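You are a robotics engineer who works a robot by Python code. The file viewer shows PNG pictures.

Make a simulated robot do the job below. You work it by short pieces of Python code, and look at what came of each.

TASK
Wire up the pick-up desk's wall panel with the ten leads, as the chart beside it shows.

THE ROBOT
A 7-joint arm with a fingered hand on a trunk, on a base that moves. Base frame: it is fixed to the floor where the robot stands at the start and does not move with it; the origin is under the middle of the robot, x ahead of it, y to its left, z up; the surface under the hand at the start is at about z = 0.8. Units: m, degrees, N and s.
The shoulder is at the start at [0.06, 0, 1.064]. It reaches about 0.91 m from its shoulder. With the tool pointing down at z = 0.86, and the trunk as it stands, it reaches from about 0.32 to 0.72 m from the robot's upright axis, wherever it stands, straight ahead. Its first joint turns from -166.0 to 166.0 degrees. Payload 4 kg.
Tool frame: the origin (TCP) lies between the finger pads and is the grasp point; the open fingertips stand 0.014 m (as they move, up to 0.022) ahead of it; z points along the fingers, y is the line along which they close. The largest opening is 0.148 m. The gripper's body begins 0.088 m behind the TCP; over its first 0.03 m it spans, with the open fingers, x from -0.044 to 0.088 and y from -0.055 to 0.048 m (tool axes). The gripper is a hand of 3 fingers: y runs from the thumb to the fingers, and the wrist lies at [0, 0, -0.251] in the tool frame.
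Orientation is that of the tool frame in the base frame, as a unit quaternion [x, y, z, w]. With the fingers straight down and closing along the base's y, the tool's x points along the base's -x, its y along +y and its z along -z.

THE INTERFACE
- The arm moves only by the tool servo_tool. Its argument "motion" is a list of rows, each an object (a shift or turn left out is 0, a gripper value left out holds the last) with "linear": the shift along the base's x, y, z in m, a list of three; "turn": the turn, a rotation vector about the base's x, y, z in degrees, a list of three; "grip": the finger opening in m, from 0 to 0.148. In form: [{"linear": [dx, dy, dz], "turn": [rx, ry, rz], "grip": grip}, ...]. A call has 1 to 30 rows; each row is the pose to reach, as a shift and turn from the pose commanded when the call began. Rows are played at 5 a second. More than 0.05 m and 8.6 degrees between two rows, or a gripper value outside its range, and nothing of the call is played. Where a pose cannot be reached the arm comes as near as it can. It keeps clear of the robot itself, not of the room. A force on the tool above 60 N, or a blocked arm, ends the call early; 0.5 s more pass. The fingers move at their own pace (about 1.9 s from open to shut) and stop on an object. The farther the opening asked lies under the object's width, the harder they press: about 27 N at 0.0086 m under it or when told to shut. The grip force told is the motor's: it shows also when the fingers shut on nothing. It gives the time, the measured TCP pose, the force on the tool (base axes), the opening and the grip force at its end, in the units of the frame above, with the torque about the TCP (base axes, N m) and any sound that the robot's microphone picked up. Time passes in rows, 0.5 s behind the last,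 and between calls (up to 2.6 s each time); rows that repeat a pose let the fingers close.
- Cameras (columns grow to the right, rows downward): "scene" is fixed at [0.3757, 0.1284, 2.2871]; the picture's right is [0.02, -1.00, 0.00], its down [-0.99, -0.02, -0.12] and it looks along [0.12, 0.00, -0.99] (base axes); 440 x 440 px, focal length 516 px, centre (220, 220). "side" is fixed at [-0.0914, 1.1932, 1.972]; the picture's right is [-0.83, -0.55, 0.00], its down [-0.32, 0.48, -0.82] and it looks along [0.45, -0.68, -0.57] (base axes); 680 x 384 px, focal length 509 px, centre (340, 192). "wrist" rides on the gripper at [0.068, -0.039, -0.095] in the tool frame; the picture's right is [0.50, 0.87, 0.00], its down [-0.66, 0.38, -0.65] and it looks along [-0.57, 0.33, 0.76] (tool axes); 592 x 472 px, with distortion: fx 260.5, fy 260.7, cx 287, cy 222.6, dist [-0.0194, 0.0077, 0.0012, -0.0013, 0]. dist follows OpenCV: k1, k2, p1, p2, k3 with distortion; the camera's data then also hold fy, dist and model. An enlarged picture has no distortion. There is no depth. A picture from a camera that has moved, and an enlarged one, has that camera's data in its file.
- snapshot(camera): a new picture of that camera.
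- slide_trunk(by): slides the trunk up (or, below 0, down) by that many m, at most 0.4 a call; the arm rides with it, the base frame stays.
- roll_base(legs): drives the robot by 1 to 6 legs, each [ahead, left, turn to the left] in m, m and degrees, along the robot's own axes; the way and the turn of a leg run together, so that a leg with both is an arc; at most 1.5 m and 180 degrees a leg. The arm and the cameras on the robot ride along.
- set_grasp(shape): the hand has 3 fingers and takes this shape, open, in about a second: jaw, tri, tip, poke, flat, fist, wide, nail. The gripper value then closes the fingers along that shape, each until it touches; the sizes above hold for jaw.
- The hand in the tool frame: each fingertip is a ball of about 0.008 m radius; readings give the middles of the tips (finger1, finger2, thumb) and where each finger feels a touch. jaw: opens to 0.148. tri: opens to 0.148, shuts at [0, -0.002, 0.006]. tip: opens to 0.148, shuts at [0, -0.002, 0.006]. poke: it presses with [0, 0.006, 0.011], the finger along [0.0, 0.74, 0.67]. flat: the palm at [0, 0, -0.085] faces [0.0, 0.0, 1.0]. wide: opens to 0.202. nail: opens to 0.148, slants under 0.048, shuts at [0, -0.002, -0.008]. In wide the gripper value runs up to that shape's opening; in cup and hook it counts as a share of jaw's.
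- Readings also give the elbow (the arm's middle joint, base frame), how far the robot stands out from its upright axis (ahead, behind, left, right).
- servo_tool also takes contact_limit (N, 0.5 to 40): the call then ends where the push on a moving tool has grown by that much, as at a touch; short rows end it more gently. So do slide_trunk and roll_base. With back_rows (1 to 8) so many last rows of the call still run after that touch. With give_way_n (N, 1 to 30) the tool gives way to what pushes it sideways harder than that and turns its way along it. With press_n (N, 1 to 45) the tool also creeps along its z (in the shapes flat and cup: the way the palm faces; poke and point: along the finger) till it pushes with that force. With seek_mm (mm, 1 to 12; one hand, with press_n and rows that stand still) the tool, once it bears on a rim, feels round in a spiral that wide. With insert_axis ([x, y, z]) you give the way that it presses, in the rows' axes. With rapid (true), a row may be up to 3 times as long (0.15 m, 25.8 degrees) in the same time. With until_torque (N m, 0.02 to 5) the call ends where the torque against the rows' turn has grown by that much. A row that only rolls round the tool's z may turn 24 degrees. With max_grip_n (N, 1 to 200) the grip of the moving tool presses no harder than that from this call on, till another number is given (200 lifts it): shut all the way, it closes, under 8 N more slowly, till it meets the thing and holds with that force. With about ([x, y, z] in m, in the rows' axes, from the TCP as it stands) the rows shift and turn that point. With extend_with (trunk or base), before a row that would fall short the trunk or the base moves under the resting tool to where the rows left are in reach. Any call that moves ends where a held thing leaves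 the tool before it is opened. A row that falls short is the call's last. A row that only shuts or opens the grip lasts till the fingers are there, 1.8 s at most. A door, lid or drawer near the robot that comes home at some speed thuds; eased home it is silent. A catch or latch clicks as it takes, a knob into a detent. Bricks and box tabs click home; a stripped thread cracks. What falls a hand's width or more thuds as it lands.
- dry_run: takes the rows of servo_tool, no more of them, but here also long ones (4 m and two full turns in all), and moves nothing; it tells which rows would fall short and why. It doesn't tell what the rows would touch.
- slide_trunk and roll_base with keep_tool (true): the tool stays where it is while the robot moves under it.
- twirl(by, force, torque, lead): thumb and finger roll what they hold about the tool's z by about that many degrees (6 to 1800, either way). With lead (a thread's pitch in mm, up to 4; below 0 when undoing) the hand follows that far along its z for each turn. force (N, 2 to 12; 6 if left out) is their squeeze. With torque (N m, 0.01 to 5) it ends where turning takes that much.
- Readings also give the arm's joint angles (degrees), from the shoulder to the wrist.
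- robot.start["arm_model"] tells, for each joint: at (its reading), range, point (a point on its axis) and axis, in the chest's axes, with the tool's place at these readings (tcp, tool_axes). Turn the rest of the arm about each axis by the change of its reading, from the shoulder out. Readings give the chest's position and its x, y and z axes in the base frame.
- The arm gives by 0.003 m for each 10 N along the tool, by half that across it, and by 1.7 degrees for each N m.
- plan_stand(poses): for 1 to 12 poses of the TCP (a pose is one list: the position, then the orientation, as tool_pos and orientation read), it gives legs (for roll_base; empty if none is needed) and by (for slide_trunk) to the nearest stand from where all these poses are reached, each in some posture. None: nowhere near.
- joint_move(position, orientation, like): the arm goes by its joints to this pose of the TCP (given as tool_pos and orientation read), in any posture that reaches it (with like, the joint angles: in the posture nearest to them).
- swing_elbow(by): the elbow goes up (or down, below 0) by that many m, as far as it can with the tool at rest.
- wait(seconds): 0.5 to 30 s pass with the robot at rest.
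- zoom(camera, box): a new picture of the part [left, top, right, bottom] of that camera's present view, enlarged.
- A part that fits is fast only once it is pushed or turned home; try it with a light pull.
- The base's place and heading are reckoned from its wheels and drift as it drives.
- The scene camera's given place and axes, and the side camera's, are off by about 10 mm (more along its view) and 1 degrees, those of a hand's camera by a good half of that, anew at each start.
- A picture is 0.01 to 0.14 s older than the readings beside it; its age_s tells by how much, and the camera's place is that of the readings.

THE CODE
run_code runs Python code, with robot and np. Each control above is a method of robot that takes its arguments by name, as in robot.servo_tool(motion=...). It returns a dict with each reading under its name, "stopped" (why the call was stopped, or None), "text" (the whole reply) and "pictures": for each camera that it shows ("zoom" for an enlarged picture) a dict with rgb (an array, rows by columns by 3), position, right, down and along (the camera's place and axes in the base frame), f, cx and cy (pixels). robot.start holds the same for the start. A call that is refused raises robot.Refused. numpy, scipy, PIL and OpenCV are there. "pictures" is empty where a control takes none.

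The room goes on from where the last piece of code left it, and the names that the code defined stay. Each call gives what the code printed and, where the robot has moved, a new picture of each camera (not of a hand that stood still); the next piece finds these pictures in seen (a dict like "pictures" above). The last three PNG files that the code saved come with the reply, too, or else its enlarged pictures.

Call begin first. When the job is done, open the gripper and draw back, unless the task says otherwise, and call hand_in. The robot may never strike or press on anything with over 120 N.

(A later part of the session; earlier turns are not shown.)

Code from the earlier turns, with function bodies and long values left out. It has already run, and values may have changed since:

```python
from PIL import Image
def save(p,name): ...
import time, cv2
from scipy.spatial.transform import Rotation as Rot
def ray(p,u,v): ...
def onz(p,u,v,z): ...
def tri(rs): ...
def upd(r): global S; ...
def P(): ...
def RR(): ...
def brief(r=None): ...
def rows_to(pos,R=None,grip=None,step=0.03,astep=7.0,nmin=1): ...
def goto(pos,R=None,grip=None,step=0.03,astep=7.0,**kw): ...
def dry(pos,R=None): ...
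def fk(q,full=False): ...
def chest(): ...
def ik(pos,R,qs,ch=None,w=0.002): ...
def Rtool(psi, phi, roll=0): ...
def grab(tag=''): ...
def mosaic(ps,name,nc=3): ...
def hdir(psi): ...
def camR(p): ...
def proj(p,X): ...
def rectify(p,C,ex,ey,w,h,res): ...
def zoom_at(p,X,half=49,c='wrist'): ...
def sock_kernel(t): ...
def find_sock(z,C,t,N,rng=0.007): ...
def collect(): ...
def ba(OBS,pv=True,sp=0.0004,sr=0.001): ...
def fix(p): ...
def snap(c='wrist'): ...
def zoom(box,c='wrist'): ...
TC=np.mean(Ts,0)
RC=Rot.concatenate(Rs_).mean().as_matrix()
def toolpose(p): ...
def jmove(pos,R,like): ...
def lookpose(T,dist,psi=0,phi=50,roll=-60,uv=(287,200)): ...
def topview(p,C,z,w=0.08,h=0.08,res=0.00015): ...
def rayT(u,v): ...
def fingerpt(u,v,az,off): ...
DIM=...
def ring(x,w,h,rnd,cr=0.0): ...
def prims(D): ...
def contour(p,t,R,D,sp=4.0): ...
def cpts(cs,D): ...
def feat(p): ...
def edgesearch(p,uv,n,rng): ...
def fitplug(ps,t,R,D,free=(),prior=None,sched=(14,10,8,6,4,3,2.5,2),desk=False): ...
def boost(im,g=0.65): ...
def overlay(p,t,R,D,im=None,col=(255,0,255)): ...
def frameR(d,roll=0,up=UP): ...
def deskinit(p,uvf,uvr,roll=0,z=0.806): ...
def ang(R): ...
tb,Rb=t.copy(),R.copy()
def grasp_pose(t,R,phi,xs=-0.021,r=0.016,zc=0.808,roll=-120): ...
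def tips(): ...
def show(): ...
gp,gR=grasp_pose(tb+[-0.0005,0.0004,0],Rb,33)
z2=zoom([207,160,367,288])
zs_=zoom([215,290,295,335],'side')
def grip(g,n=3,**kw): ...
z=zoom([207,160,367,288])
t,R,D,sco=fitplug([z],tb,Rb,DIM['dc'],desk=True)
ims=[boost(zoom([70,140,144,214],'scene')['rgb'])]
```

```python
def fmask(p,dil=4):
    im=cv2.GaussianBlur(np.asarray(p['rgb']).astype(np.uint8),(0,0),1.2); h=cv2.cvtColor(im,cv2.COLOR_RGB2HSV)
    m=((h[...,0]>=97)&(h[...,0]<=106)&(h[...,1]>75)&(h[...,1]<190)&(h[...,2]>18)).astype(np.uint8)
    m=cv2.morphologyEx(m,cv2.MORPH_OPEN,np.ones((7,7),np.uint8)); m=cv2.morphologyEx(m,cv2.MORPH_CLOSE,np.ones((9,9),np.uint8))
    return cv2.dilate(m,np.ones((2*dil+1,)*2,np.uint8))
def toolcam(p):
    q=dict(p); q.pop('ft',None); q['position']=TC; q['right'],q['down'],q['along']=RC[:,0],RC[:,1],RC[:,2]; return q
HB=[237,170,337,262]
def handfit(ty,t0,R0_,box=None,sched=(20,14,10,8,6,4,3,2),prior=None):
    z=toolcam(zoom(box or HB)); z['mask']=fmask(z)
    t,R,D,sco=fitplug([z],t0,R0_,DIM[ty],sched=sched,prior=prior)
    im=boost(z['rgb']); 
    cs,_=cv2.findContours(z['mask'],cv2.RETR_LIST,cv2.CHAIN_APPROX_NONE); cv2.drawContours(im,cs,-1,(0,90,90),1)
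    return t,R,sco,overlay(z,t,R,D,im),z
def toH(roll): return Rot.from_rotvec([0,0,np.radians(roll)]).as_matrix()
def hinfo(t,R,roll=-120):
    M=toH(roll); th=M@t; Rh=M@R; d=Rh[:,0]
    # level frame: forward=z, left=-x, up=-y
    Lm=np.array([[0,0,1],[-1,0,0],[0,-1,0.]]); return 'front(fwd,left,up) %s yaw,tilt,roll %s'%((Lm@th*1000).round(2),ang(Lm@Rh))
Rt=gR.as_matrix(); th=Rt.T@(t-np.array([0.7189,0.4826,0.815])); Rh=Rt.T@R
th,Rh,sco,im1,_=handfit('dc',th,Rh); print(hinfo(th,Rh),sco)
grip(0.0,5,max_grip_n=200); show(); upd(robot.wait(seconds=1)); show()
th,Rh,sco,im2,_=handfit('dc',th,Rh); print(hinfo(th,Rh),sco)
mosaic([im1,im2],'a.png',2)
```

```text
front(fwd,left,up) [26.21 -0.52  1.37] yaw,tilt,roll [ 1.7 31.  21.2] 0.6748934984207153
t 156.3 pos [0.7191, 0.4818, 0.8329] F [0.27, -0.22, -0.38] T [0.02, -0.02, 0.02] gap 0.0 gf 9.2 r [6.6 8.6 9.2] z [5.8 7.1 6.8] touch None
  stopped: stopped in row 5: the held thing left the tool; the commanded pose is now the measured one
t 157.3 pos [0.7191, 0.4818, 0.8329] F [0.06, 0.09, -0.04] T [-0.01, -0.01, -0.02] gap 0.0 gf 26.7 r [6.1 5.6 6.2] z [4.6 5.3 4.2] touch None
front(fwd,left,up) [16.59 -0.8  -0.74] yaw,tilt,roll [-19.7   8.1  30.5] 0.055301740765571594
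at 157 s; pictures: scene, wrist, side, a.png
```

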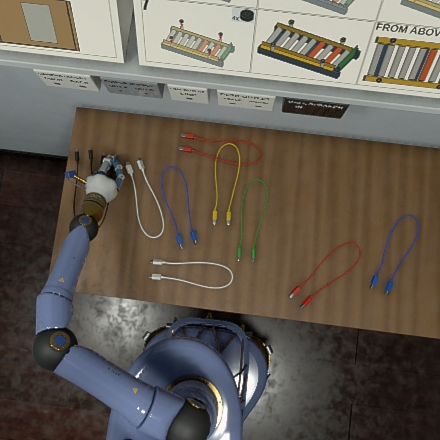

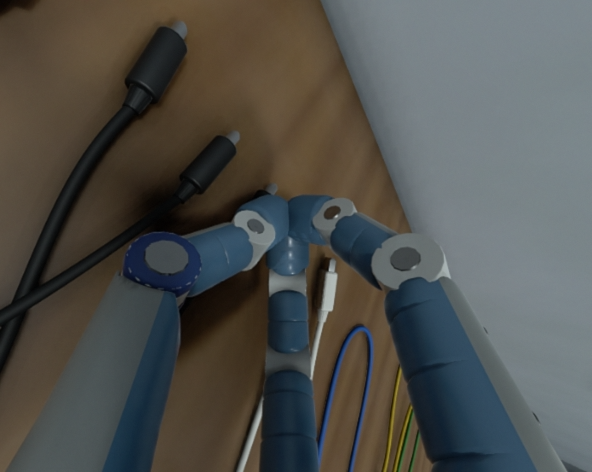

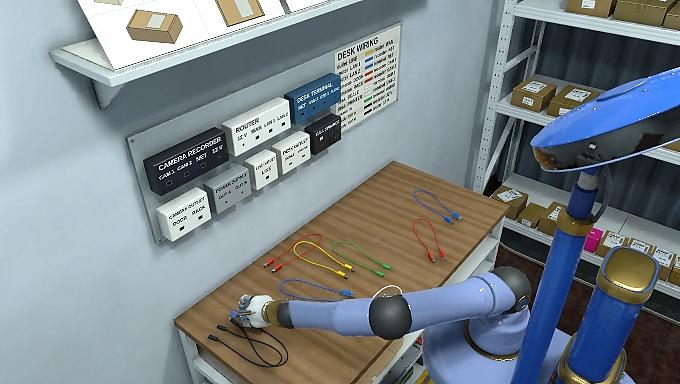

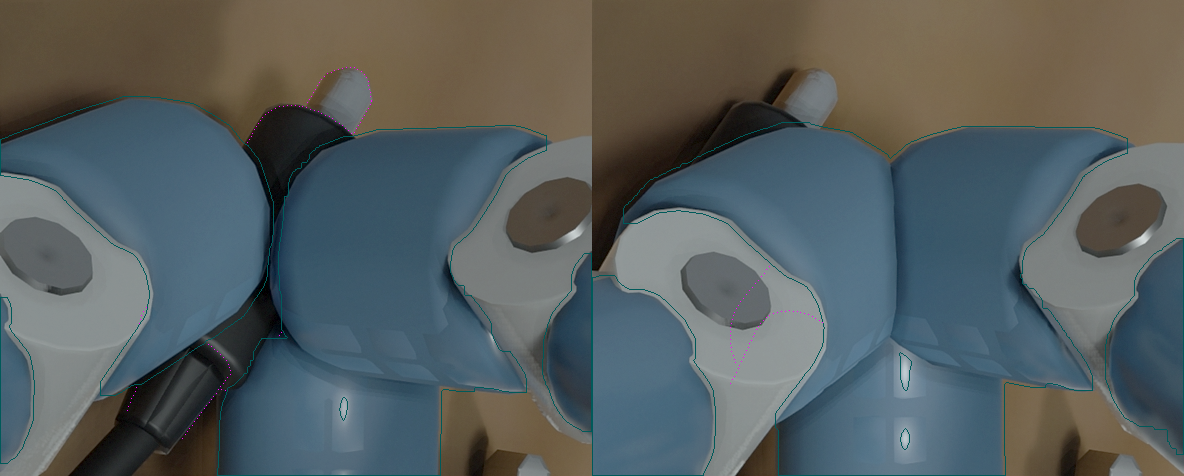

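```python
def W2(t,R,p=None):
    # tool-frame plug pose -> base frame
    Rt=RR().as_matrix(); return P()+Rt@t,Rt@R
def viewpose(C,Rt,dist,uv=(287,205)):
    Rm=Rt.as_matrix(); d=np.array([(uv[0]-287)/260.5,(uv[1]-222.6)/260.5,1]); d/=np.linalg.norm(d)
    return np.array(C)-Rm@(RC@d)*dist-Rm@TC
goto(P()+[0,0,0.025]); grip(0.06,4)
goto(viewpose(tb-Rb[:,0]*0.01,gR,0.165),gR); p=grab()
z=zoom([217,150,357,262]); z['mask']=fmask(z)
t,R,D,sco=fitplug([z],tb,Rb,DIM['dc'],desk=True,sched=(30,20,14,10,8,6,4,3,2)); print(t,ang(R),sco)
mosaic([overlay(z,t,R,D)],'a.png',1)
```

```text
[0.7392 0.4823 0.8068] [-6.4  1.6 42.4] 0.7331257462501526
at 161 s; pictures: scene, wrist, side, a.png
```

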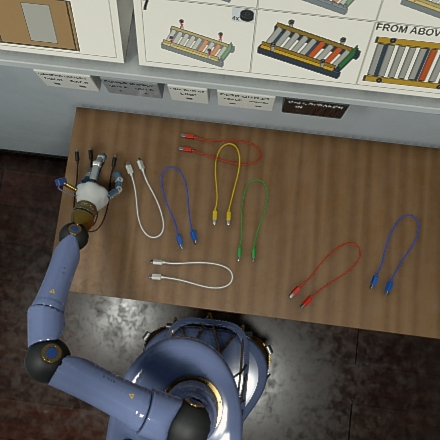

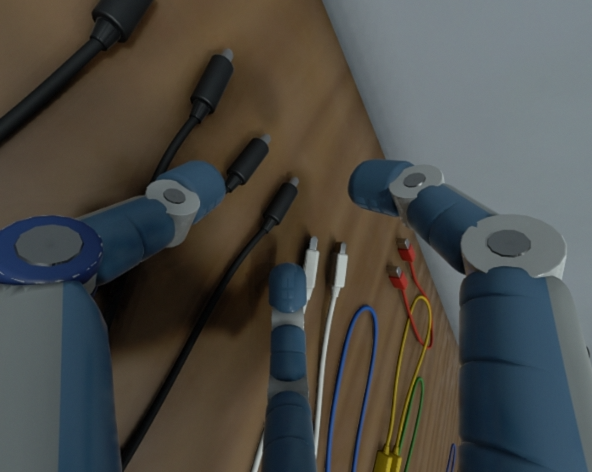

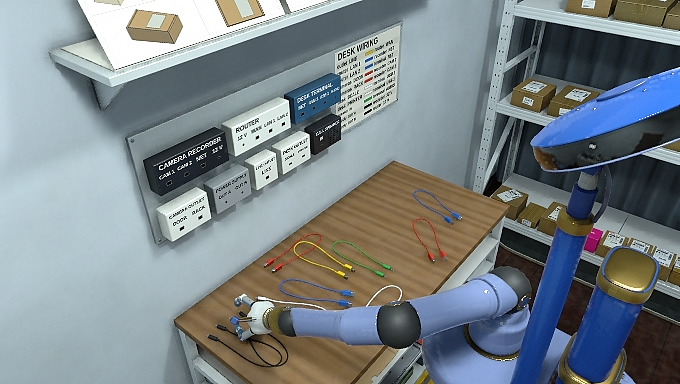

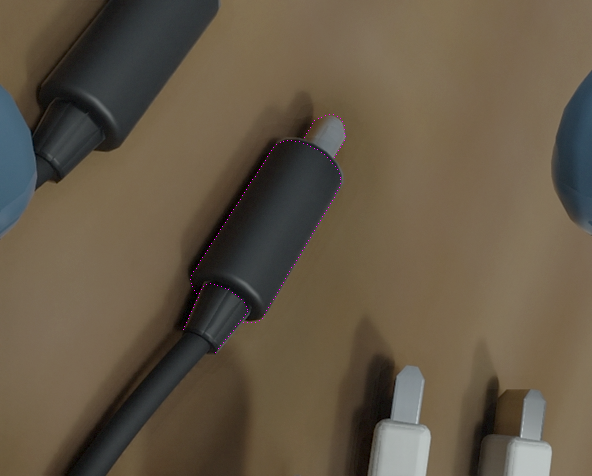

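```python
def rel(dp,n=None,step=0.004,rv=(0,0,0),g=None,hold=0,**kw):
    dp=np.array(dp,float); rv=np.array(rv,float)
    n=n or max(1,int(np.ceil(np.linalg.norm(dp)/step)),int(np.ceil(np.linalg.norm(rv)/6)))
    rows=[{'linear':[float(a) for a in dp*i/n],'turn':[float(a) for a in rv*i/n]} for i in range(1,n+1)]
    rows+= [dict(rows[-1]) for _ in range(hold)]
    if g is not None:
        for r_ in rows: r_['grip']=float(g)
    return upd(robot.servo_tool(motion=rows,**kw))
def wait(s=0.6): return upd(robot.wait(seconds=s))
def pinch_desk(t,R,phi=33,xs=-0.017,g0=0.022,fmax=8,press=0.003,roll=-120):
    gp,gR=grasp_pose(t,R,phi,xs=xs,r=0.014,roll=roll)
    goto(gp+[0,0,0.025],gR,grip=g0,max_grip_n=200); grip(g0,2)
    goto(gp+[0,0,0.010],gR,step=0.005); wait(0.5)
    goto(gp+[0,0,-0.002],gR,step=0.002,contact_limit=2.5); show()
    rel([0,0,-press],n=2,g=g0-0.004); show()
    grip(0,5,max_grip_n=fmax); show()
    return gp,gR
tb,Rb=t.copy(),R.copy(); tb[2]=0.806; Rb=frameR(hdir(-6.4))
gp,gR=pinch_desk(tb,Rb)
Rt=RR().as_matrix(); th=Rt.T@(tb-P()); Rh=Rt.T@Rb
th,Rh,sco,im1,_=handfit('dc',th,Rh); print(hinfo(th,Rh),sco)
rel([0,0,0.02]); wait(1); show()
th,Rh,sco,im2,_=handfit('dc',th,Rh); print(hinfo(th,Rh),sco)
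mosaic([im1,im2],'a.png',2)
```

```text
STOPPED stopped in row 6: the force on the tool changed by as much as was asked; the commanded pose now lies on the row's line, as far along as the tool got
t 165.8 pos [0.7212, 0.4836, 0.8201] F [-0.6, -0.3, 1.0] T [0.05, -0.05, -0.04] gap 0.0219 gf 0.2 r [19.5 19.5 18.9] z [6.1 6.3 5.6] touch [None, None, [-0.0047, -0.0196, 0.0153]]
  stopped: stopped in row 6: the force on the tool changed by as much as was asked; the commanded pos
t 166.8 pos [0.722, 0.483, 0.816] F [-0.4, -0.5, 3.6] T [-0.06, -0.05, -0.01] gap 0.0182 gf 0.0 r [13.5 15.8 14.6] z [4.5 5.7 4.5] touch [None, [-0.0209, 0.0085, 0.0102], [-0.0048, -0.0167, 0.014]]
t 168.2 pos [0.7227, 0.484, 0.8173] F [0.06, 0.39, 2.91] T [0.03, -0.02, 0.01] gap 0.008 gf 8.0 r [ 4.4 12.7 10.7] z [4.3 5.3 4.2] touch [[-0.0003, 0.0009, 0.009], [-0.0079, 0.003, 0.0063], [-0.0025, -0.0069, 0.0064]]
front(fwd,left,up) [11.05  6.29  3.79] yaw,tilt,roll [ -5.1  25.2 -24.6] 0.37857580184936523
t 170.4 pos [0.7217, 0.4837, 0.8258] F [0.11, -0.03, -0.02] T [0.0, 0.03, -0.02] gap 0.0 gf 7.8 r [4.  7.4 7.2] z [6.4 7.2 6.4] touch None
front(fwd,left,up) [2.23 7.52 7.54] yaw,tilt,roll [-17.1  23.6 -21.8] 0.11708904802799225
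at 170 s; pictures: scene, wrist, side, a.png
```

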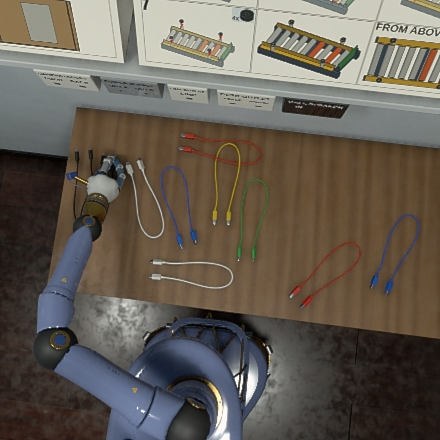

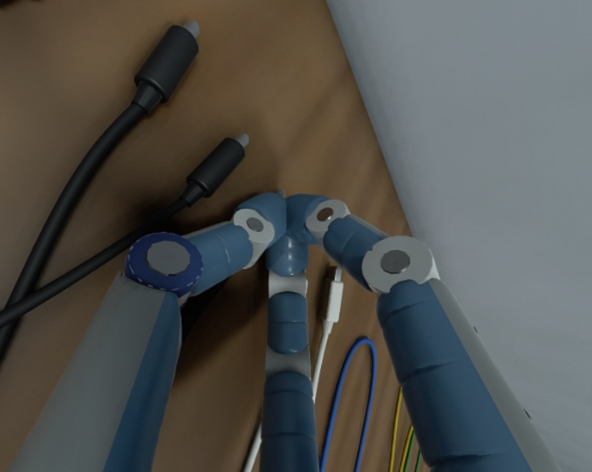

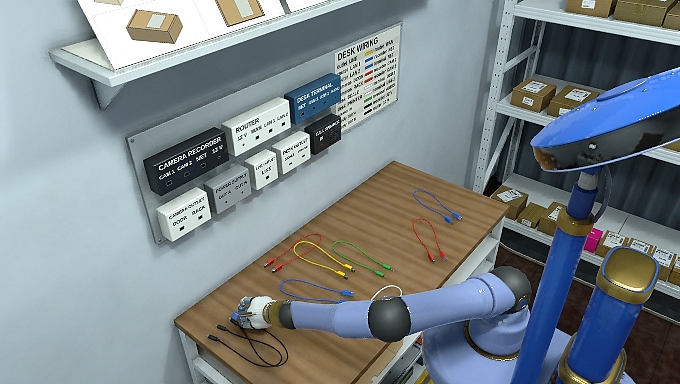

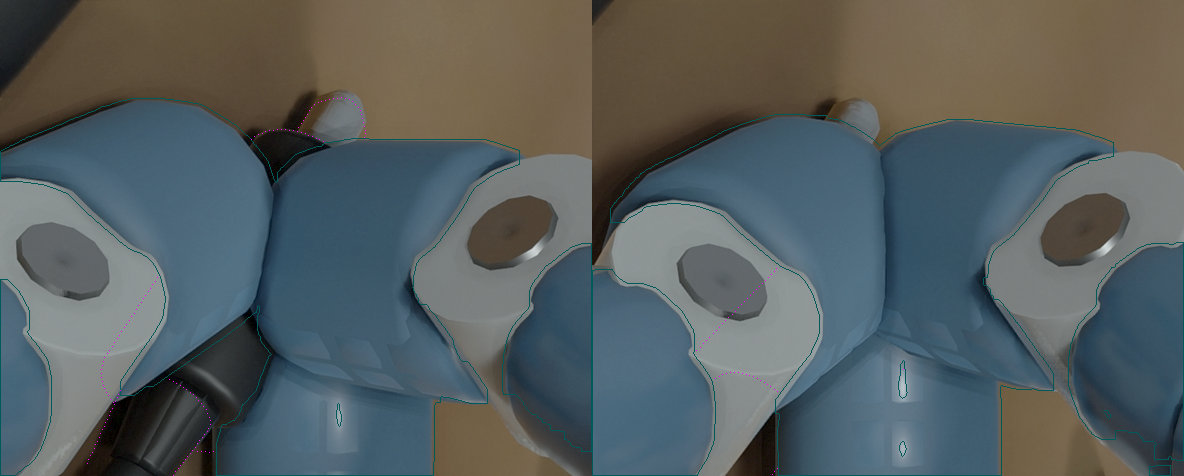

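```python
def look_desk(ty,t,R,gR=None,dist=0.165,sched=(30,20,14,10,8,6,4,3,2)):
    if gR is None: gR=Rtool(ang(R)[0],33,-120)
    goto(viewpose(t-R[:,0]*0.01,gR,dist),gR,grip=0.06,max_grip_n=200); grip(0.06,2); p=grab()
    z=zoom([217,150,357,262]); z['mask']=fmask(z)
    t,R,D,sco=fitplug([z],t,R,DIM[ty],desk=True,sched=sched); print('desk fit',t,ang(R),round(sco,2))
    return t,R,overlay(z,t,R,D),z
def pinch_desk(t,R,phi=33,xs=-0.019,g0=0.023,gs=(0.02,0.016,0.012),press=0.005,roll=-120):
    gp,gR=grasp_pose(t,R,phi,xs=xs,r=0.014,roll=roll)
    goto(gp+[0,0,0.025],gR,grip=g0,max_grip_n=200); grip(g0,2)
    goto(gp+[0,0,0.010],gR,step=0.005); wait(0.5)
    goto(gp+[0,0,-0.002],gR,step=0.002,contact_limit=2.5); show()
    rel([0,0,-press],n=3,g=gs[0],hold=1); show()
    for g in gs[1:]: grip(g,4); show()
    return gp,gR
DIM['dc'].update(ch=0.0016,cl=0.0022)
rel([0,0,0.02],step=0.01)
tb,Rb,im0,_=look_desk('dc',tb,Rb)
gp,gR=pinch_desk(tb,Rb)
Rt=RR().as_matrix(); th=Rt.T@(tb-P()); Rh=Rt.T@Rb
th,Rh,sco,im1,_=handfit('dc',th,Rh); print(hinfo(th,Rh),sco)
rel([0,0,0.025]); wait(1); show()
th,Rh,sco,im2,_=handfit('dc',th,Rh); print(hinfo(th,Rh),sco)
mosaic([im0,im1,im2],'a.png',3)
```

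```text
desk fit [0.741  0.4812 0.8072] [-2.2  2.5 -4.7] 0.7
STOPPED stopped in row 7: the force on the tool changed by as much as was asked; the commanded pose now lies on the row's line, as far along as the tool got
t 177.7 pos [0.7205, 0.4826, 0.82] F [-1.2, -0.4, 1.4] T [0.01, -0.03, 0.05] gap 0.0228 gf 0.0 r [20.  18.3 19.2] z [5.4 5.8 6. ] touch [None, None, [-0.0057, -0.0199, 0.0147]]
  stopped: stopped in row 7: the force on the tool changed by as much as was asked; the commanded pos
t 178.9 pos [0.72, 0.4829, 0.8169] F [-0.8, 0.0, 8.3] T [0.02, 0.0, -0.03] gap 0.0188 gf 0.1 r [17.9 16.5 14.6] z [6.2 4.8 4.8] touch [None, [-0.0208, 0.009, 0.011], [-0.0052, -0.0165, 0.0144]]
t 180.3 pos [0.7213, 0.4828, 0.8164] F [-1.15, 0.81, 5.71] T [0.02, -0.03, 0.01] gap 0.0163 gf 0.7 r [15.7 15.  12.7] z [5.4 5.2 4. ] touch [None, [-0.0131, 0.0041, 0.0069], [-0.0055, -0.0115, 0.0107]]
t 181.8 pos [0.7213, 0.4826, 0.8163] F [-0.38, 0.44, 4.78] T [-0.01, 0.0, 0.03] gap 0.0137 gf 3.9 r [ 7.7 12.8 12.3] z [2.  5.5 3.9] touch [None, [-0.0082, 0.0023, 0.0047], [-0.0039, -0.0083, 0.0068]]
front(fwd,left,up) [18.05  2.65  3.12] yaw,tilt,roll [ 1.6 31.4 -1.1] 0.7945367097854614
t 184.3 pos [0.7216, 0.4822, 0.8262] F [-0.19, 0.02, 0.32] T [-0.02, 0.02, 0.0] gap 0.0126 gf 0.1 r [13.7 13.9 13.5] z [4.8 6.8 5.7] touch None
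front(fwd,left,up) [6.31 9.43 9.01] yaw,tilt,roll [ -5.4  26.8 -27.2] 0.2748572528362274
at 184 s; pictures: scene, wrist, side, a.png
```

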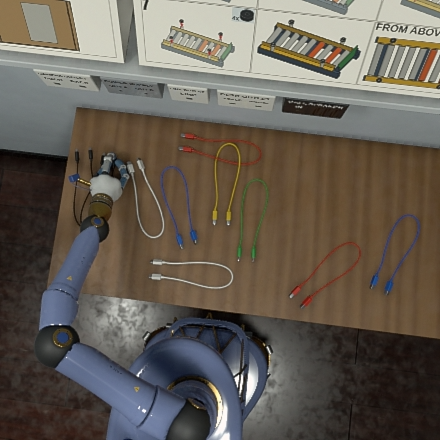

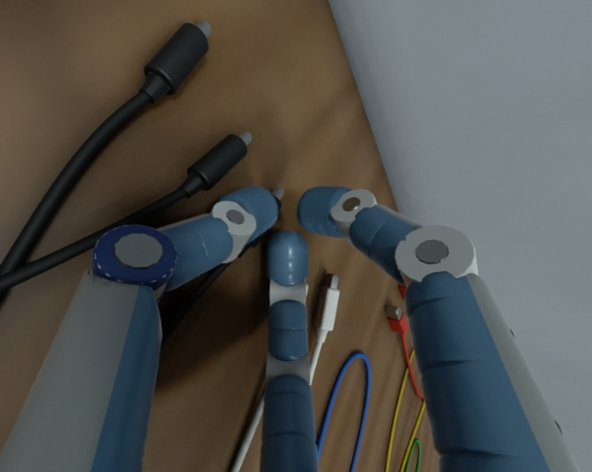

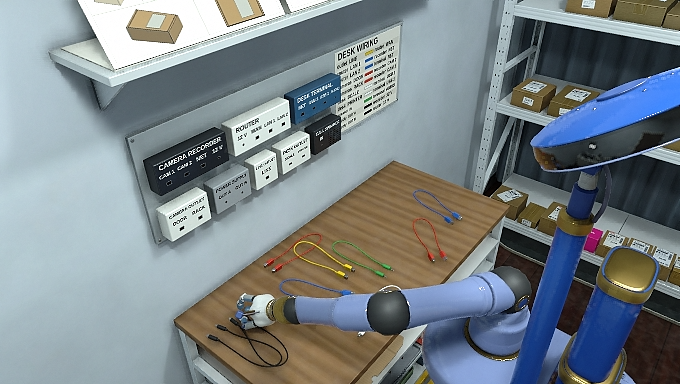

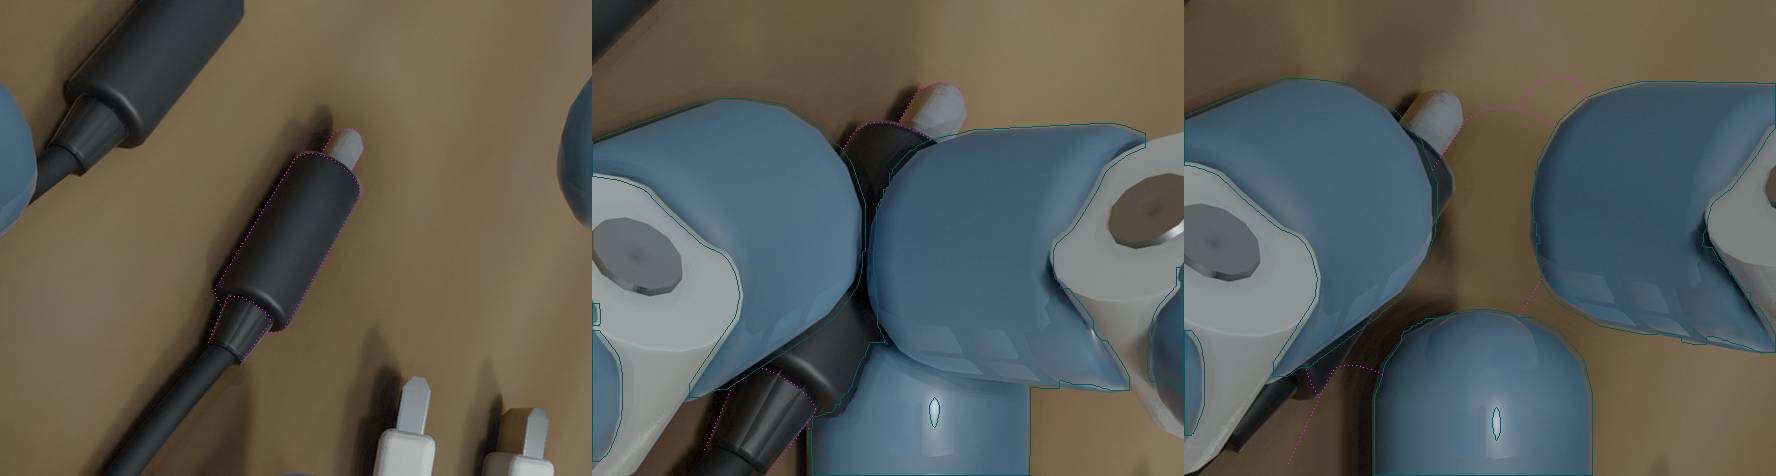

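```python
rel([0,0,0.02],step=0.01)
tb,Rb,im0,_=look_desk('dc',tb,Rb)
upd(robot.set_grasp(shape='nail')); grip(0.026,5); show()
def grasp_pose(t,R,phi,xs=-0.021,r=0.016,zc=0.808,roll=-120,zt=0.006):
    psi=ang(R)[0]; H=Rtool(psi,phi,0); M=t+R[:,0]*xs; M[2]=zc
    return M-H.apply([0,0.5*r,zt]),Rtool(psi,phi,roll)
gp,gR=grasp_pose(tb,Rb,55,xs=-0.019,r=0.014,zt=-0.008); print(gp)
goto(gp+[0,0,0.035],gR); goto(gp+[0,0,0.014],gR,step=0.005); wait(0.5)
goto(gp+[0,0,-0.004],gR,step=0.002,contact_limit=2.5); show()
rel([0,0,-0.002],hold=2); show()
im1=boost(zoom([207,160,367,288])['rgb'])
mosaic([im0,im1,zoom([205,275,285,320],'side')],'a.png',3)
```

```text
desk fit [0.7413 0.4827 0.8072] [-1.6  2.6 -1.3] 0.74
t 189.3 pos [0.695, 0.5019, 0.8443] F [0.1, -0.15, 1.12] T [-0.01, 0.0, 0.01] gap 0.068 gf 0.0 r [34.9 34.9 47.6] z [-3.2 -4.   6.1] touch None
[0.7327 0.483  0.8055]
STOPPED stopped in row 5: the force on the tool changed by as much as was asked; the commanded pose now lies on the row's line, as far along as the tool got
t 194.1 pos [0.7329, 0.482, 0.8136] F [-1.0, -0.6, 1.7] T [0.06, 0.03, 0.04] gap 0.0256 gf 0.1 r [20.5 21.  21.7] z [-7.9 -8.4 -8.5] touch [None, None, [-0.0016, -0.0421, -0.0066]]
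  stopped: stopped in row 5: the force on the tool changed by as much as was asked; the commanded pos
t 194.8 pos [0.7326, 0.4834, 0.8115] F [-0.73, -0.02, 3.05] T [0.12, 0.07, -0.02] gap 0.0254 gf 0.0 r [20.5 21.  21.7] z [-7.9 -8.4 -8.5] touch [None, None, [-0.0006, -0.0425, -0.0054]]
at 195 s; pictures: scene, wrist, side
```

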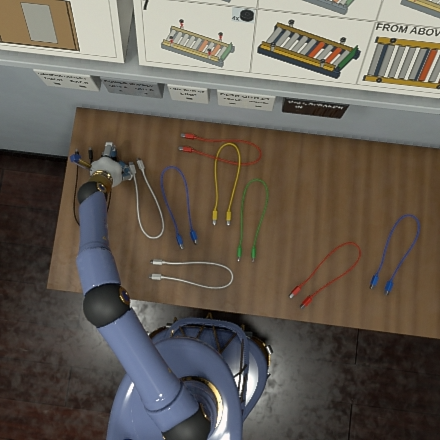

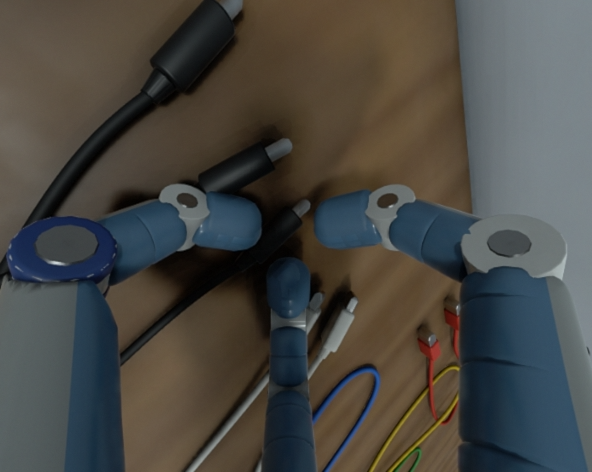

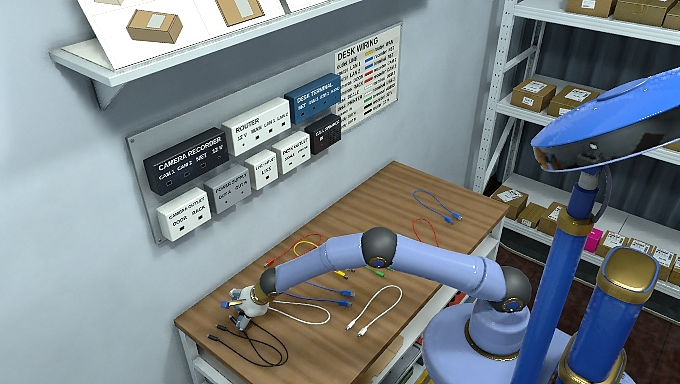

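```python
rel([0,0,0.10],step=0.02); upd(robot.set_grasp(shape='jaw')); grip(0.06,3)
tg=np.array([0.4538,0.0744,0.806]); Rg=frameR(hdir(175.3))
# vertical tool; finger "az" at world heading h
def Rvert(h,az=270):
    # tool azimuth az (deg) points to world heading h
    return Rot.from_rotvec([0,0,np.radians(h+az-180)])*Rot.from_quat([0,1,0,0])
print(Rvert(-90).apply([0,-1,0]),Rvert(20,30).apply(hdir(30)))
Rv=Rvert(175.3+90,150)
for az in (270,30,150):
    print(az,ik([0.46,0.07,0.85],Rvert(175.3+90,az),[15,30,0,100,0,50,0])[0].round(0))
Rv=Rvert(175.3+90,270)
```

```text
[ 0. -1.  0.] [0.9397 0.342  0.    ]
270 [ 38.  34.  27. 111. -23.  40. -89.]
30 [-10.  36. -34. 111.  29.  42. 108.]
150 [ 14.  31.  -4. 111.   3.  38.  10.]
at 200 s; pictures: scene, wrist, side
```

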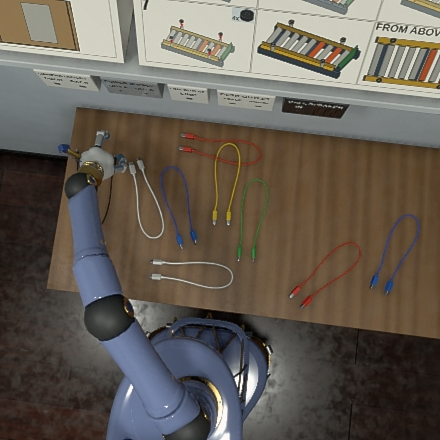

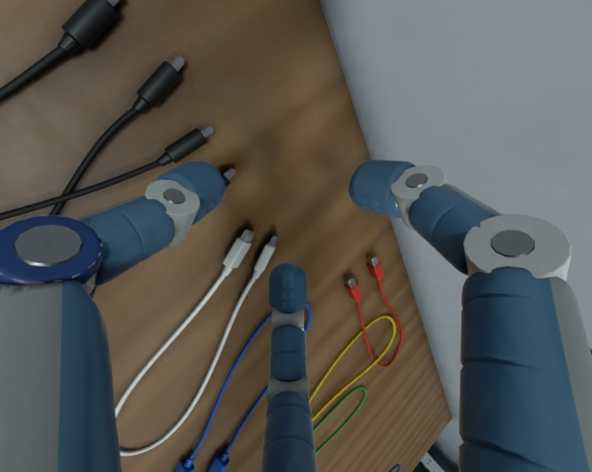

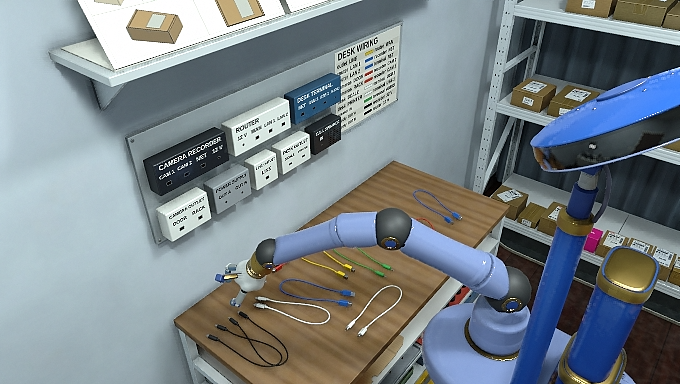

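```python
jmove([0.5,0.15,0.98],Rtool(0,90,-180),[0,20,0,100,0,60,0])
jmove(viewpose(tg,Rv,0.2),Rv,[14,25,0,111,0,40,-70]); brief()
tg,Rg,im0,_=look_desk('aud',tg,Rg,gR=Rv)
upd(robot.set_grasp(shape='nail')); grip(0.028,6); show()
C=tg-Rg[:,0]*0.0128
Rv=Rvert(ang(Rg)[0]+90,270)
gp=C+Rv.apply([0,0.003,0]); gp[2]=0.80
goto(gp+[0,0,0.04],Rv); grip(0.028,3); show(); goto(gp+[0,0,0.014],Rv,step=0.005); wait(0.5)
goto(gp+[0,0,-0.004],Rv,step=0.002,contact_limit=2.5); show()
rel([0,0,-0.001],hold=2); show()
im1=boost(zoom([207,160,367,288])['rgb'])
mosaic([im0,im1],'a.png',2)
```

```text
t 203.9 pos [0.4151, 0.0567, 0.8836] F [0.4, 0.3, 0.4] T [0.02, -0.01, -0.02] gap 0.0608 gf 0.0 stop None J [28.5, 22.9, 8.2, 117.6, -4.8, 40.1, -107.7]
desk fit [0.4534 0.0744 0.806 ] [176.3  -1.    2.6] 0.84
t 210.0 pos [0.4435, 0.0634, 0.8574] F [-0.01, 0.08, -0.01] T [-0.02, -0.02, 0.01] gap 0.029 gf 0.0 r [21.9 21.8 22. ] z [-7.4 -7.3 -7.6] touch None
t 211.6 pos [0.4665, 0.0776, 0.8402] F [-0.02, 0.07, -0.02] T [-0.01, 0.0, 0.02] gap 0.029 gf 0.0 r [21.9 21.8 22. ] z [-7.4 -7.3 -7.6] touch None
STOPPED stopped in row 10: the force on the tool changed by as much as was asked; the commanded pose now lies on the row's line, as far along as the tool got
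t 216.2 pos [0.4663, 0.0773, 0.7999] F [0.2, 1.0, 1.1] T [-0.01, 0.03, -0.01] gap 0.0287 gf 0.1 r [21.9 21.8 22. ] z [-7.4 -7.3 -7.6] touch [[0.0165, 0.0117, 0.0002], None, [-0.0001, -0.0219, -0.0003]]
  stopped: stopped in row 10: the force on the tool changed by as much as was asked; the commanded po
t 216.8 pos [0.4651, 0.0761, 0.7989] F [0.63, 0.12, 3.19] T [0.0, 0.02, 0.0] gap 0.0289 gf 0.1 r [21.9 21.8 22. ] z [-7.4 -7.3 -7.6] touch [[0.0162, 0.0096, 0.0001], [-0.016, 0.0104, -0.0003], [0.0005, -0.0222, -0.0001]]
at 217 s; pictures: scene, wrist, side, a.png
```

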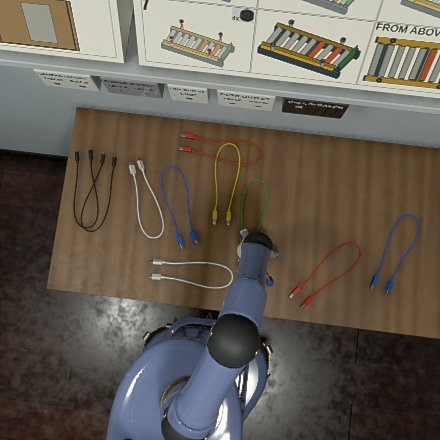

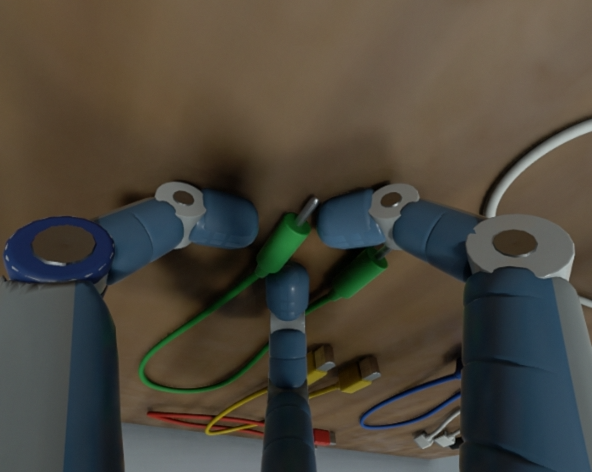

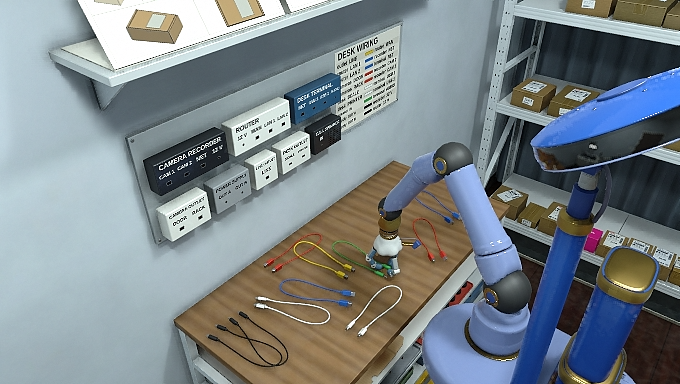

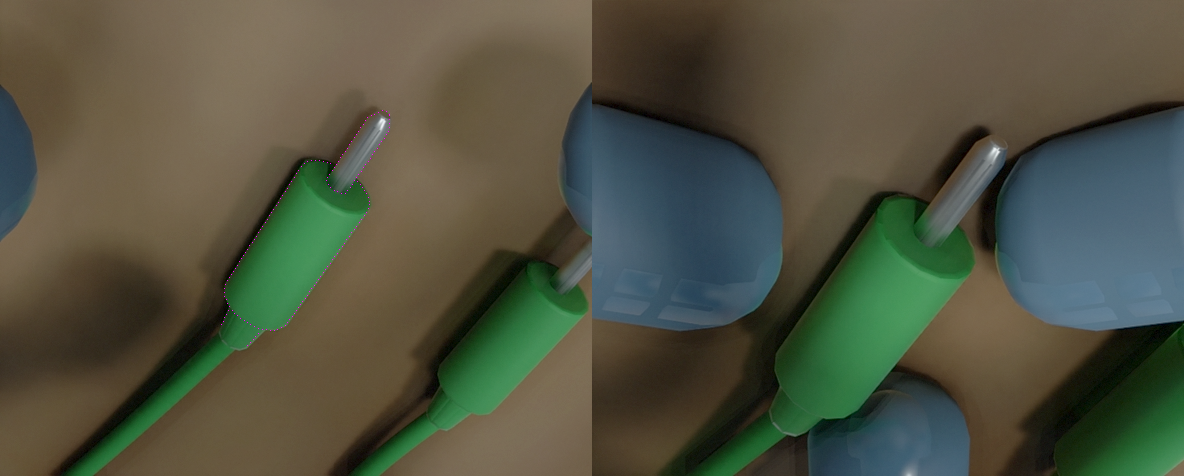

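```python
grip(0,6,max_grip_n=5,press_n=3); show()
im1=boost(zoom([207,160,367,288])['rgb'])
rel([0,0,0.024],step=0.008); wait(1.5); show()
im2=boost(zoom([207,160,367,288])['rgb'])
wait(5); show()
im3=boost(zoom([207,160,367,288])['rgb'])
mosaic([im1,im2,im3],'a.png',3)
```

```text
t 218.2 pos [0.4647, 0.0755, 0.798] F [0.26, -0.23, 2.28] T [-0.02, -0.01, -0.02] gap 0.0172 gf 5.4 r [13.  15.  16.9] z [-10.1  -9.2  -9.7] touch [[0.0109, 0.0004, -0.0082], [-0.0108, 0.002, -0.0079], [0.0, -0.0121, -0.0071]]
t 220.7 pos [0.4643, 0.0765, 0.8225] F [0.01, -0.04, -0.23] T [0.01, 0.02, 0.0] gap 0.0157 gf 4.8 r [13.8 15.3 16.9] z [-8.7 -9.1 -9.7] touch [[0.0111, 0.0006, -0.0086], [-0.01, 0.0019, -0.0075], [0.0004, -0.0114, -0.0074]]
t 225.7 pos [0.4643, 0.0765, 0.8225] F [0.06, -0.01, -0.15] T [-0.01, 0.02, 0.03] gap 0.0157 gf 5.2 r [13.8 15.3 16.9] z [-8.7 -9.1 -9.7] touch [[0.0116, -0.0005, -0.008], [-0.0105, 0.0017, -0.0073], [0.0004, -0.0106, -0.0084]]
at 226 s; pictures: scene, wrist, side, a.png
```

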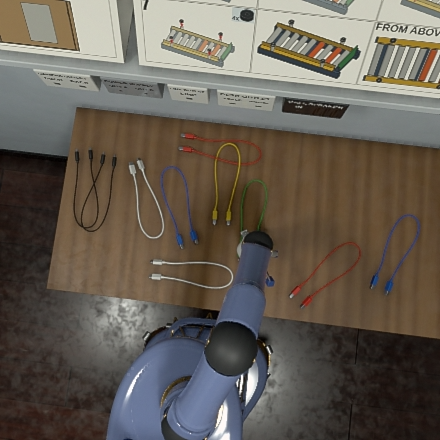

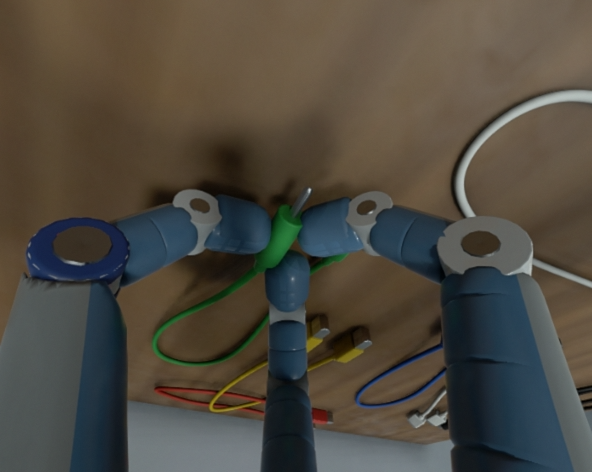

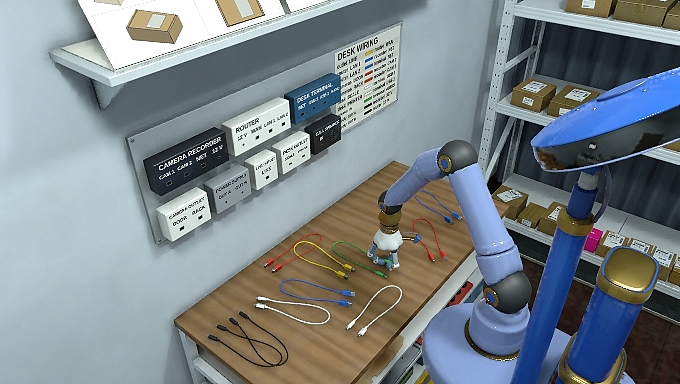

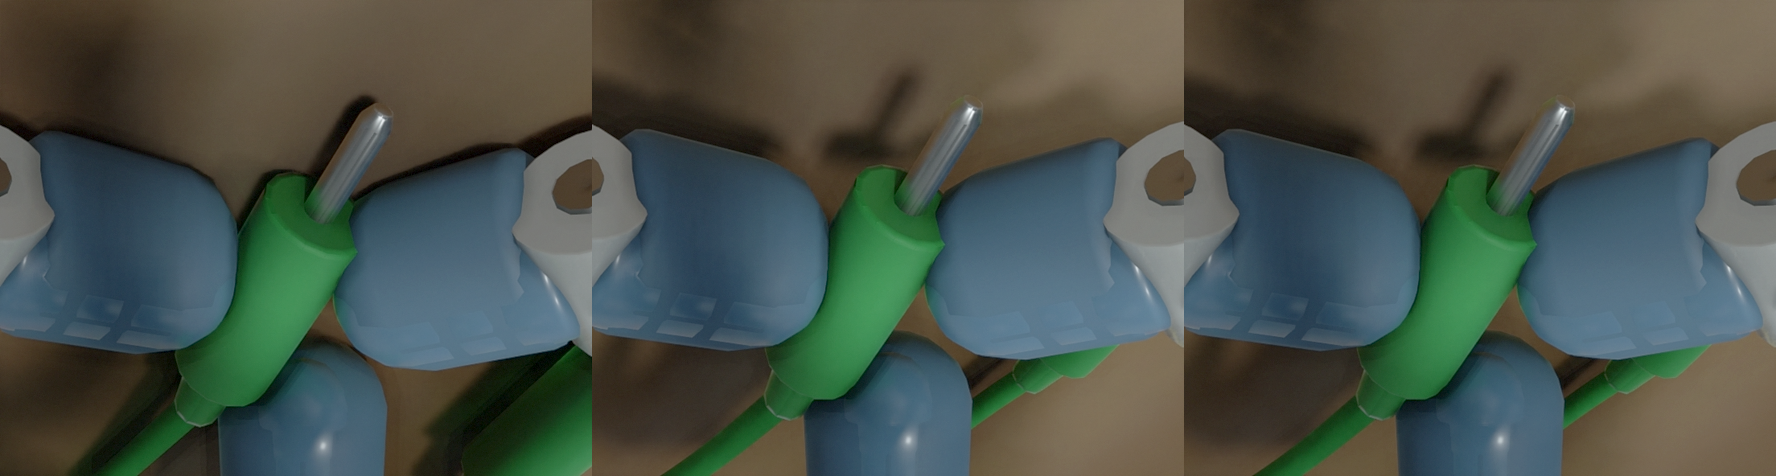

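```python
goto([0.33,0.06,0.83],step=0.012); wait(); show()
p=grab(); im=topview(p,[0.32,0.06],0.8,0.2,0.2,0.0004); Image.fromarray(boost(im)).save('a.png')
```

```text
t 229.2 pos [0.3311, 0.0598, 0.8289] F [0.23, -0.14, -0.31] T [0.0, -0.04, 0.05] gap 0.0157 gf 5.1 r [13.8 15.3 16.9] z [-8.7 -9.1 -9.7] touch [[0.0104, -0.0001, -0.0077], [-0.0095, 0.0006, -0.0086], [-0.0001, -0.0112, -0.0082]]
at 230 s; pictures: scene, wrist, side, a.png
```

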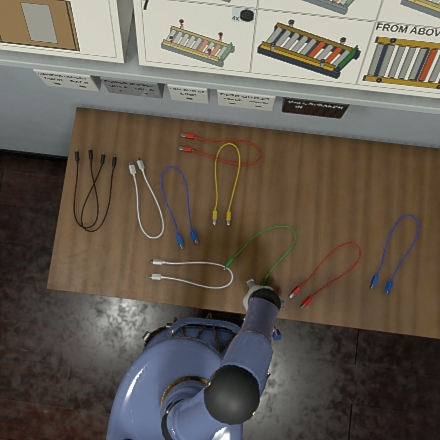

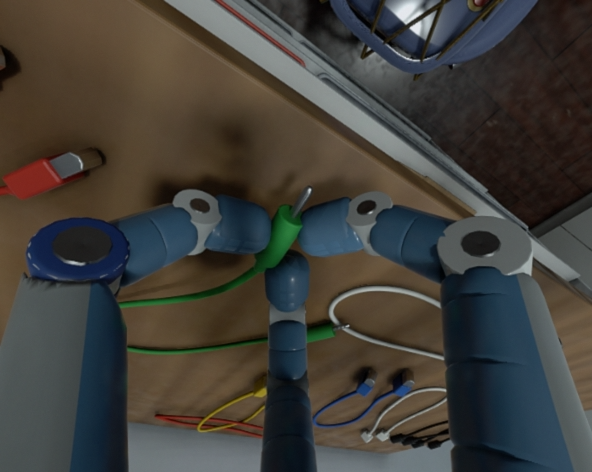

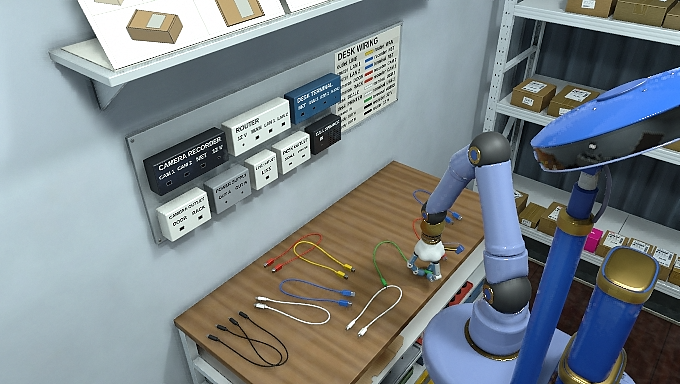

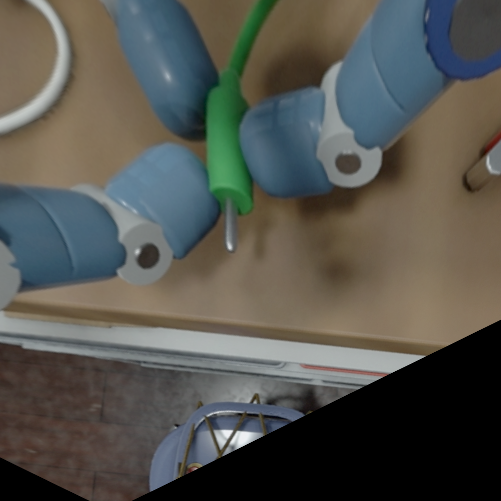

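```python
goto([0.272,0.06,0.82],step=0.008); show()
goto([0.272,0.06,0.802],step=0.003,contact_limit=2); show()
im1=boost(zoom([187,140,387,300])['rgb'])
grip(0.02,3); show()
im2=boost(zoom([187,140,387,300])['rgb'])
grip(0.03,3); show(); wait(1)
im3=boost(zoom([187,140,387,300])['rgb'])
mosaic([im1,im2,im3],'a.png',3)
```

```text
t 231.7 pos [0.2711, 0.0609, 0.8218] F [0.2, -0.2, 0.5] T [0.01, 0.01, 0.01] gap 0.0157 gf 5.1 r [13.8 15.3 16.9] z [-8.7 -9.1 -9.7] touch [[0.012, -0.0002, -0.0074], [-0.0102, 0.0013, -0.0081], [0.0002, -0.0111, -0.0083]]
t 233.4 pos [0.2721, 0.0593, 0.8012] F [-0.1, 0.2, -0.2] T [-0.02, 0.0, 0.01] gap 0.0157 gf 5.0 r [13.8 15.3 16.9] z [-8.7 -9.1 -9.7] touch [[0.0115, 0.0005, -0.008], [-0.0095, 0.0015, -0.0089], [-0.0004, -0.0105, -0.0072]]
t 234.6 pos [0.272, 0.0593, 0.8015] F [-0.18, 0.27, -0.15] T [-0.01, -0.02, -0.02] gap 0.0196 gf 0.1 r [17.1 17.4 18.2] z [-9.  -8.1 -7.8] touch None
t 235.8 pos [0.272, 0.0593, 0.8015] F [-0.22, -0.13, 0.09] T [0.0, 0.03, 0.0] gap 0.0291 gf 0.0 r [22.7 22.7 23.3] z [-8.7 -9.3 -8.4] touch None
at 237 s; pictures: scene, wrist, side, a.png
```

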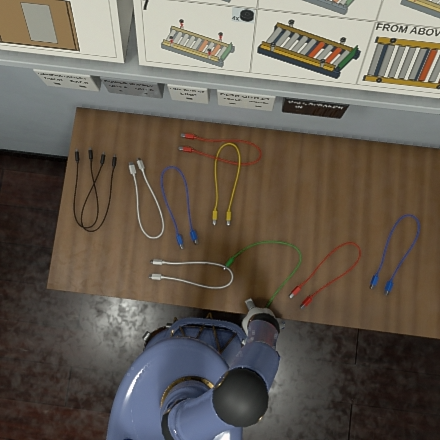

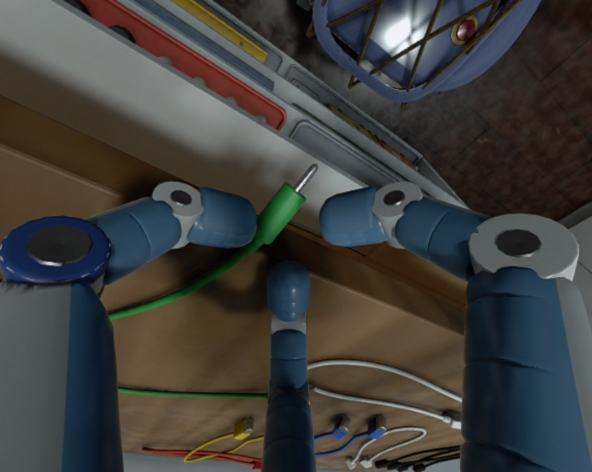

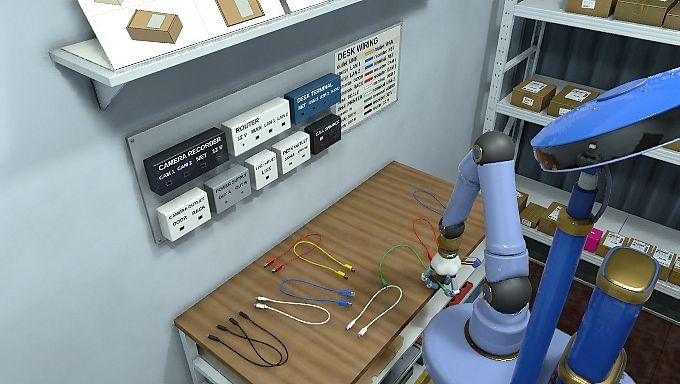

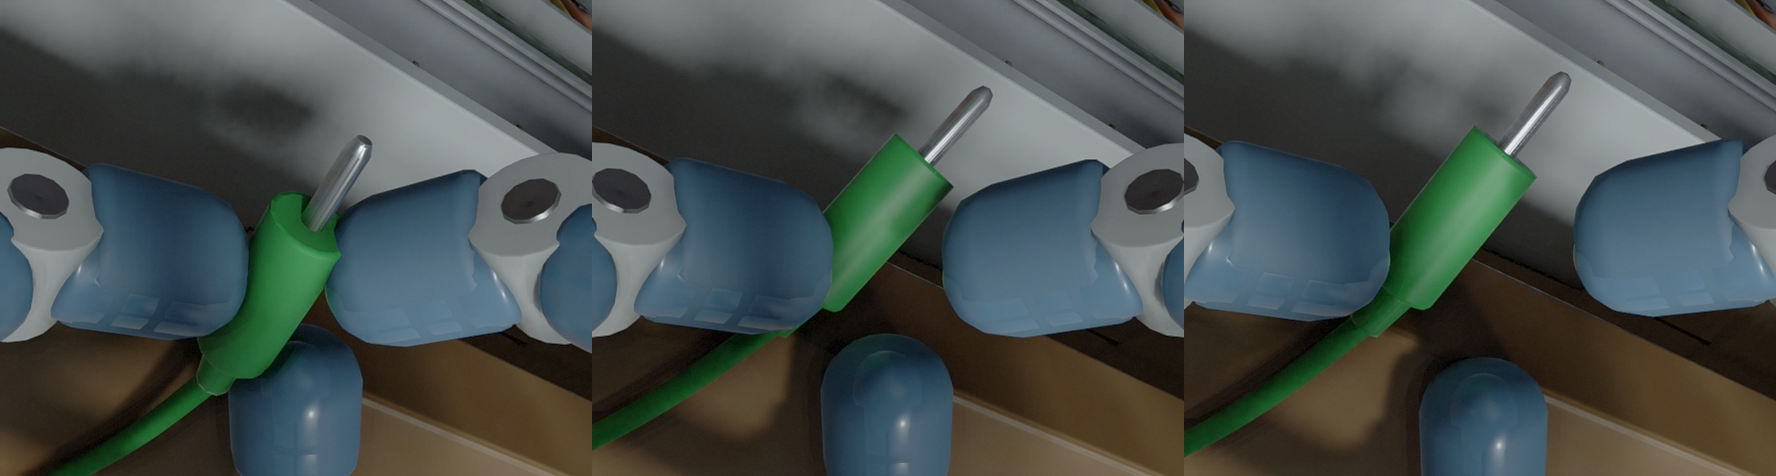

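```python
rel([0,0,0.035],step=0.007); upd(robot.set_grasp(shape='jaw')); grip(0.07,4)
C=np.array([0.27,0.06,0.795]); zs=[]
for Rv_,d in [(Rvert(266,270),0.19),(Rvert(196,270),0.19)]:
    goto(viewpose(C,Rv_,d),Rv_); brief(); p=grab(); z=zoom([227,157,347,253]); z['mask']=fmask(z); zs.append(z)
def grid(im,st=50):
    im=im.copy()
    for u in range(0,im.shape[1],st): cv2.line(im,(u,0),(u,6 if u%100 else 12),(255,255,0),1)
    for v in range(0,im.shape[0],st): cv2.line(im,(0,v),(6 if v%100 else 12,v),(255,255,0),1)
    return im
mosaic([boost(z['rgb']) for z in zs],'a.png',2)
```

```text
t 242.6 pos [0.2373, 0.0438, 0.8661] F [-0.6, -0.5, -0.2] T [0.01, -0.01, -0.02] gap 0.0699 gf 0.1 stop None J [53.1, 8.6, 11.3, 145.7, -3.4, 25.7, -130.1]
t 244.2 pos [0.2396, 0.0573, 0.866] F [-1.5, -0.1, -0.8] T [-0.01, 0.01, -0.01] gap 0.0699 gf 0.1 stop None J [47.5, 7.4, 8.2, 147.0, -1.9, 25.6, -103.2]
at 245 s; pictures: scene, wrist, side, a.png
```

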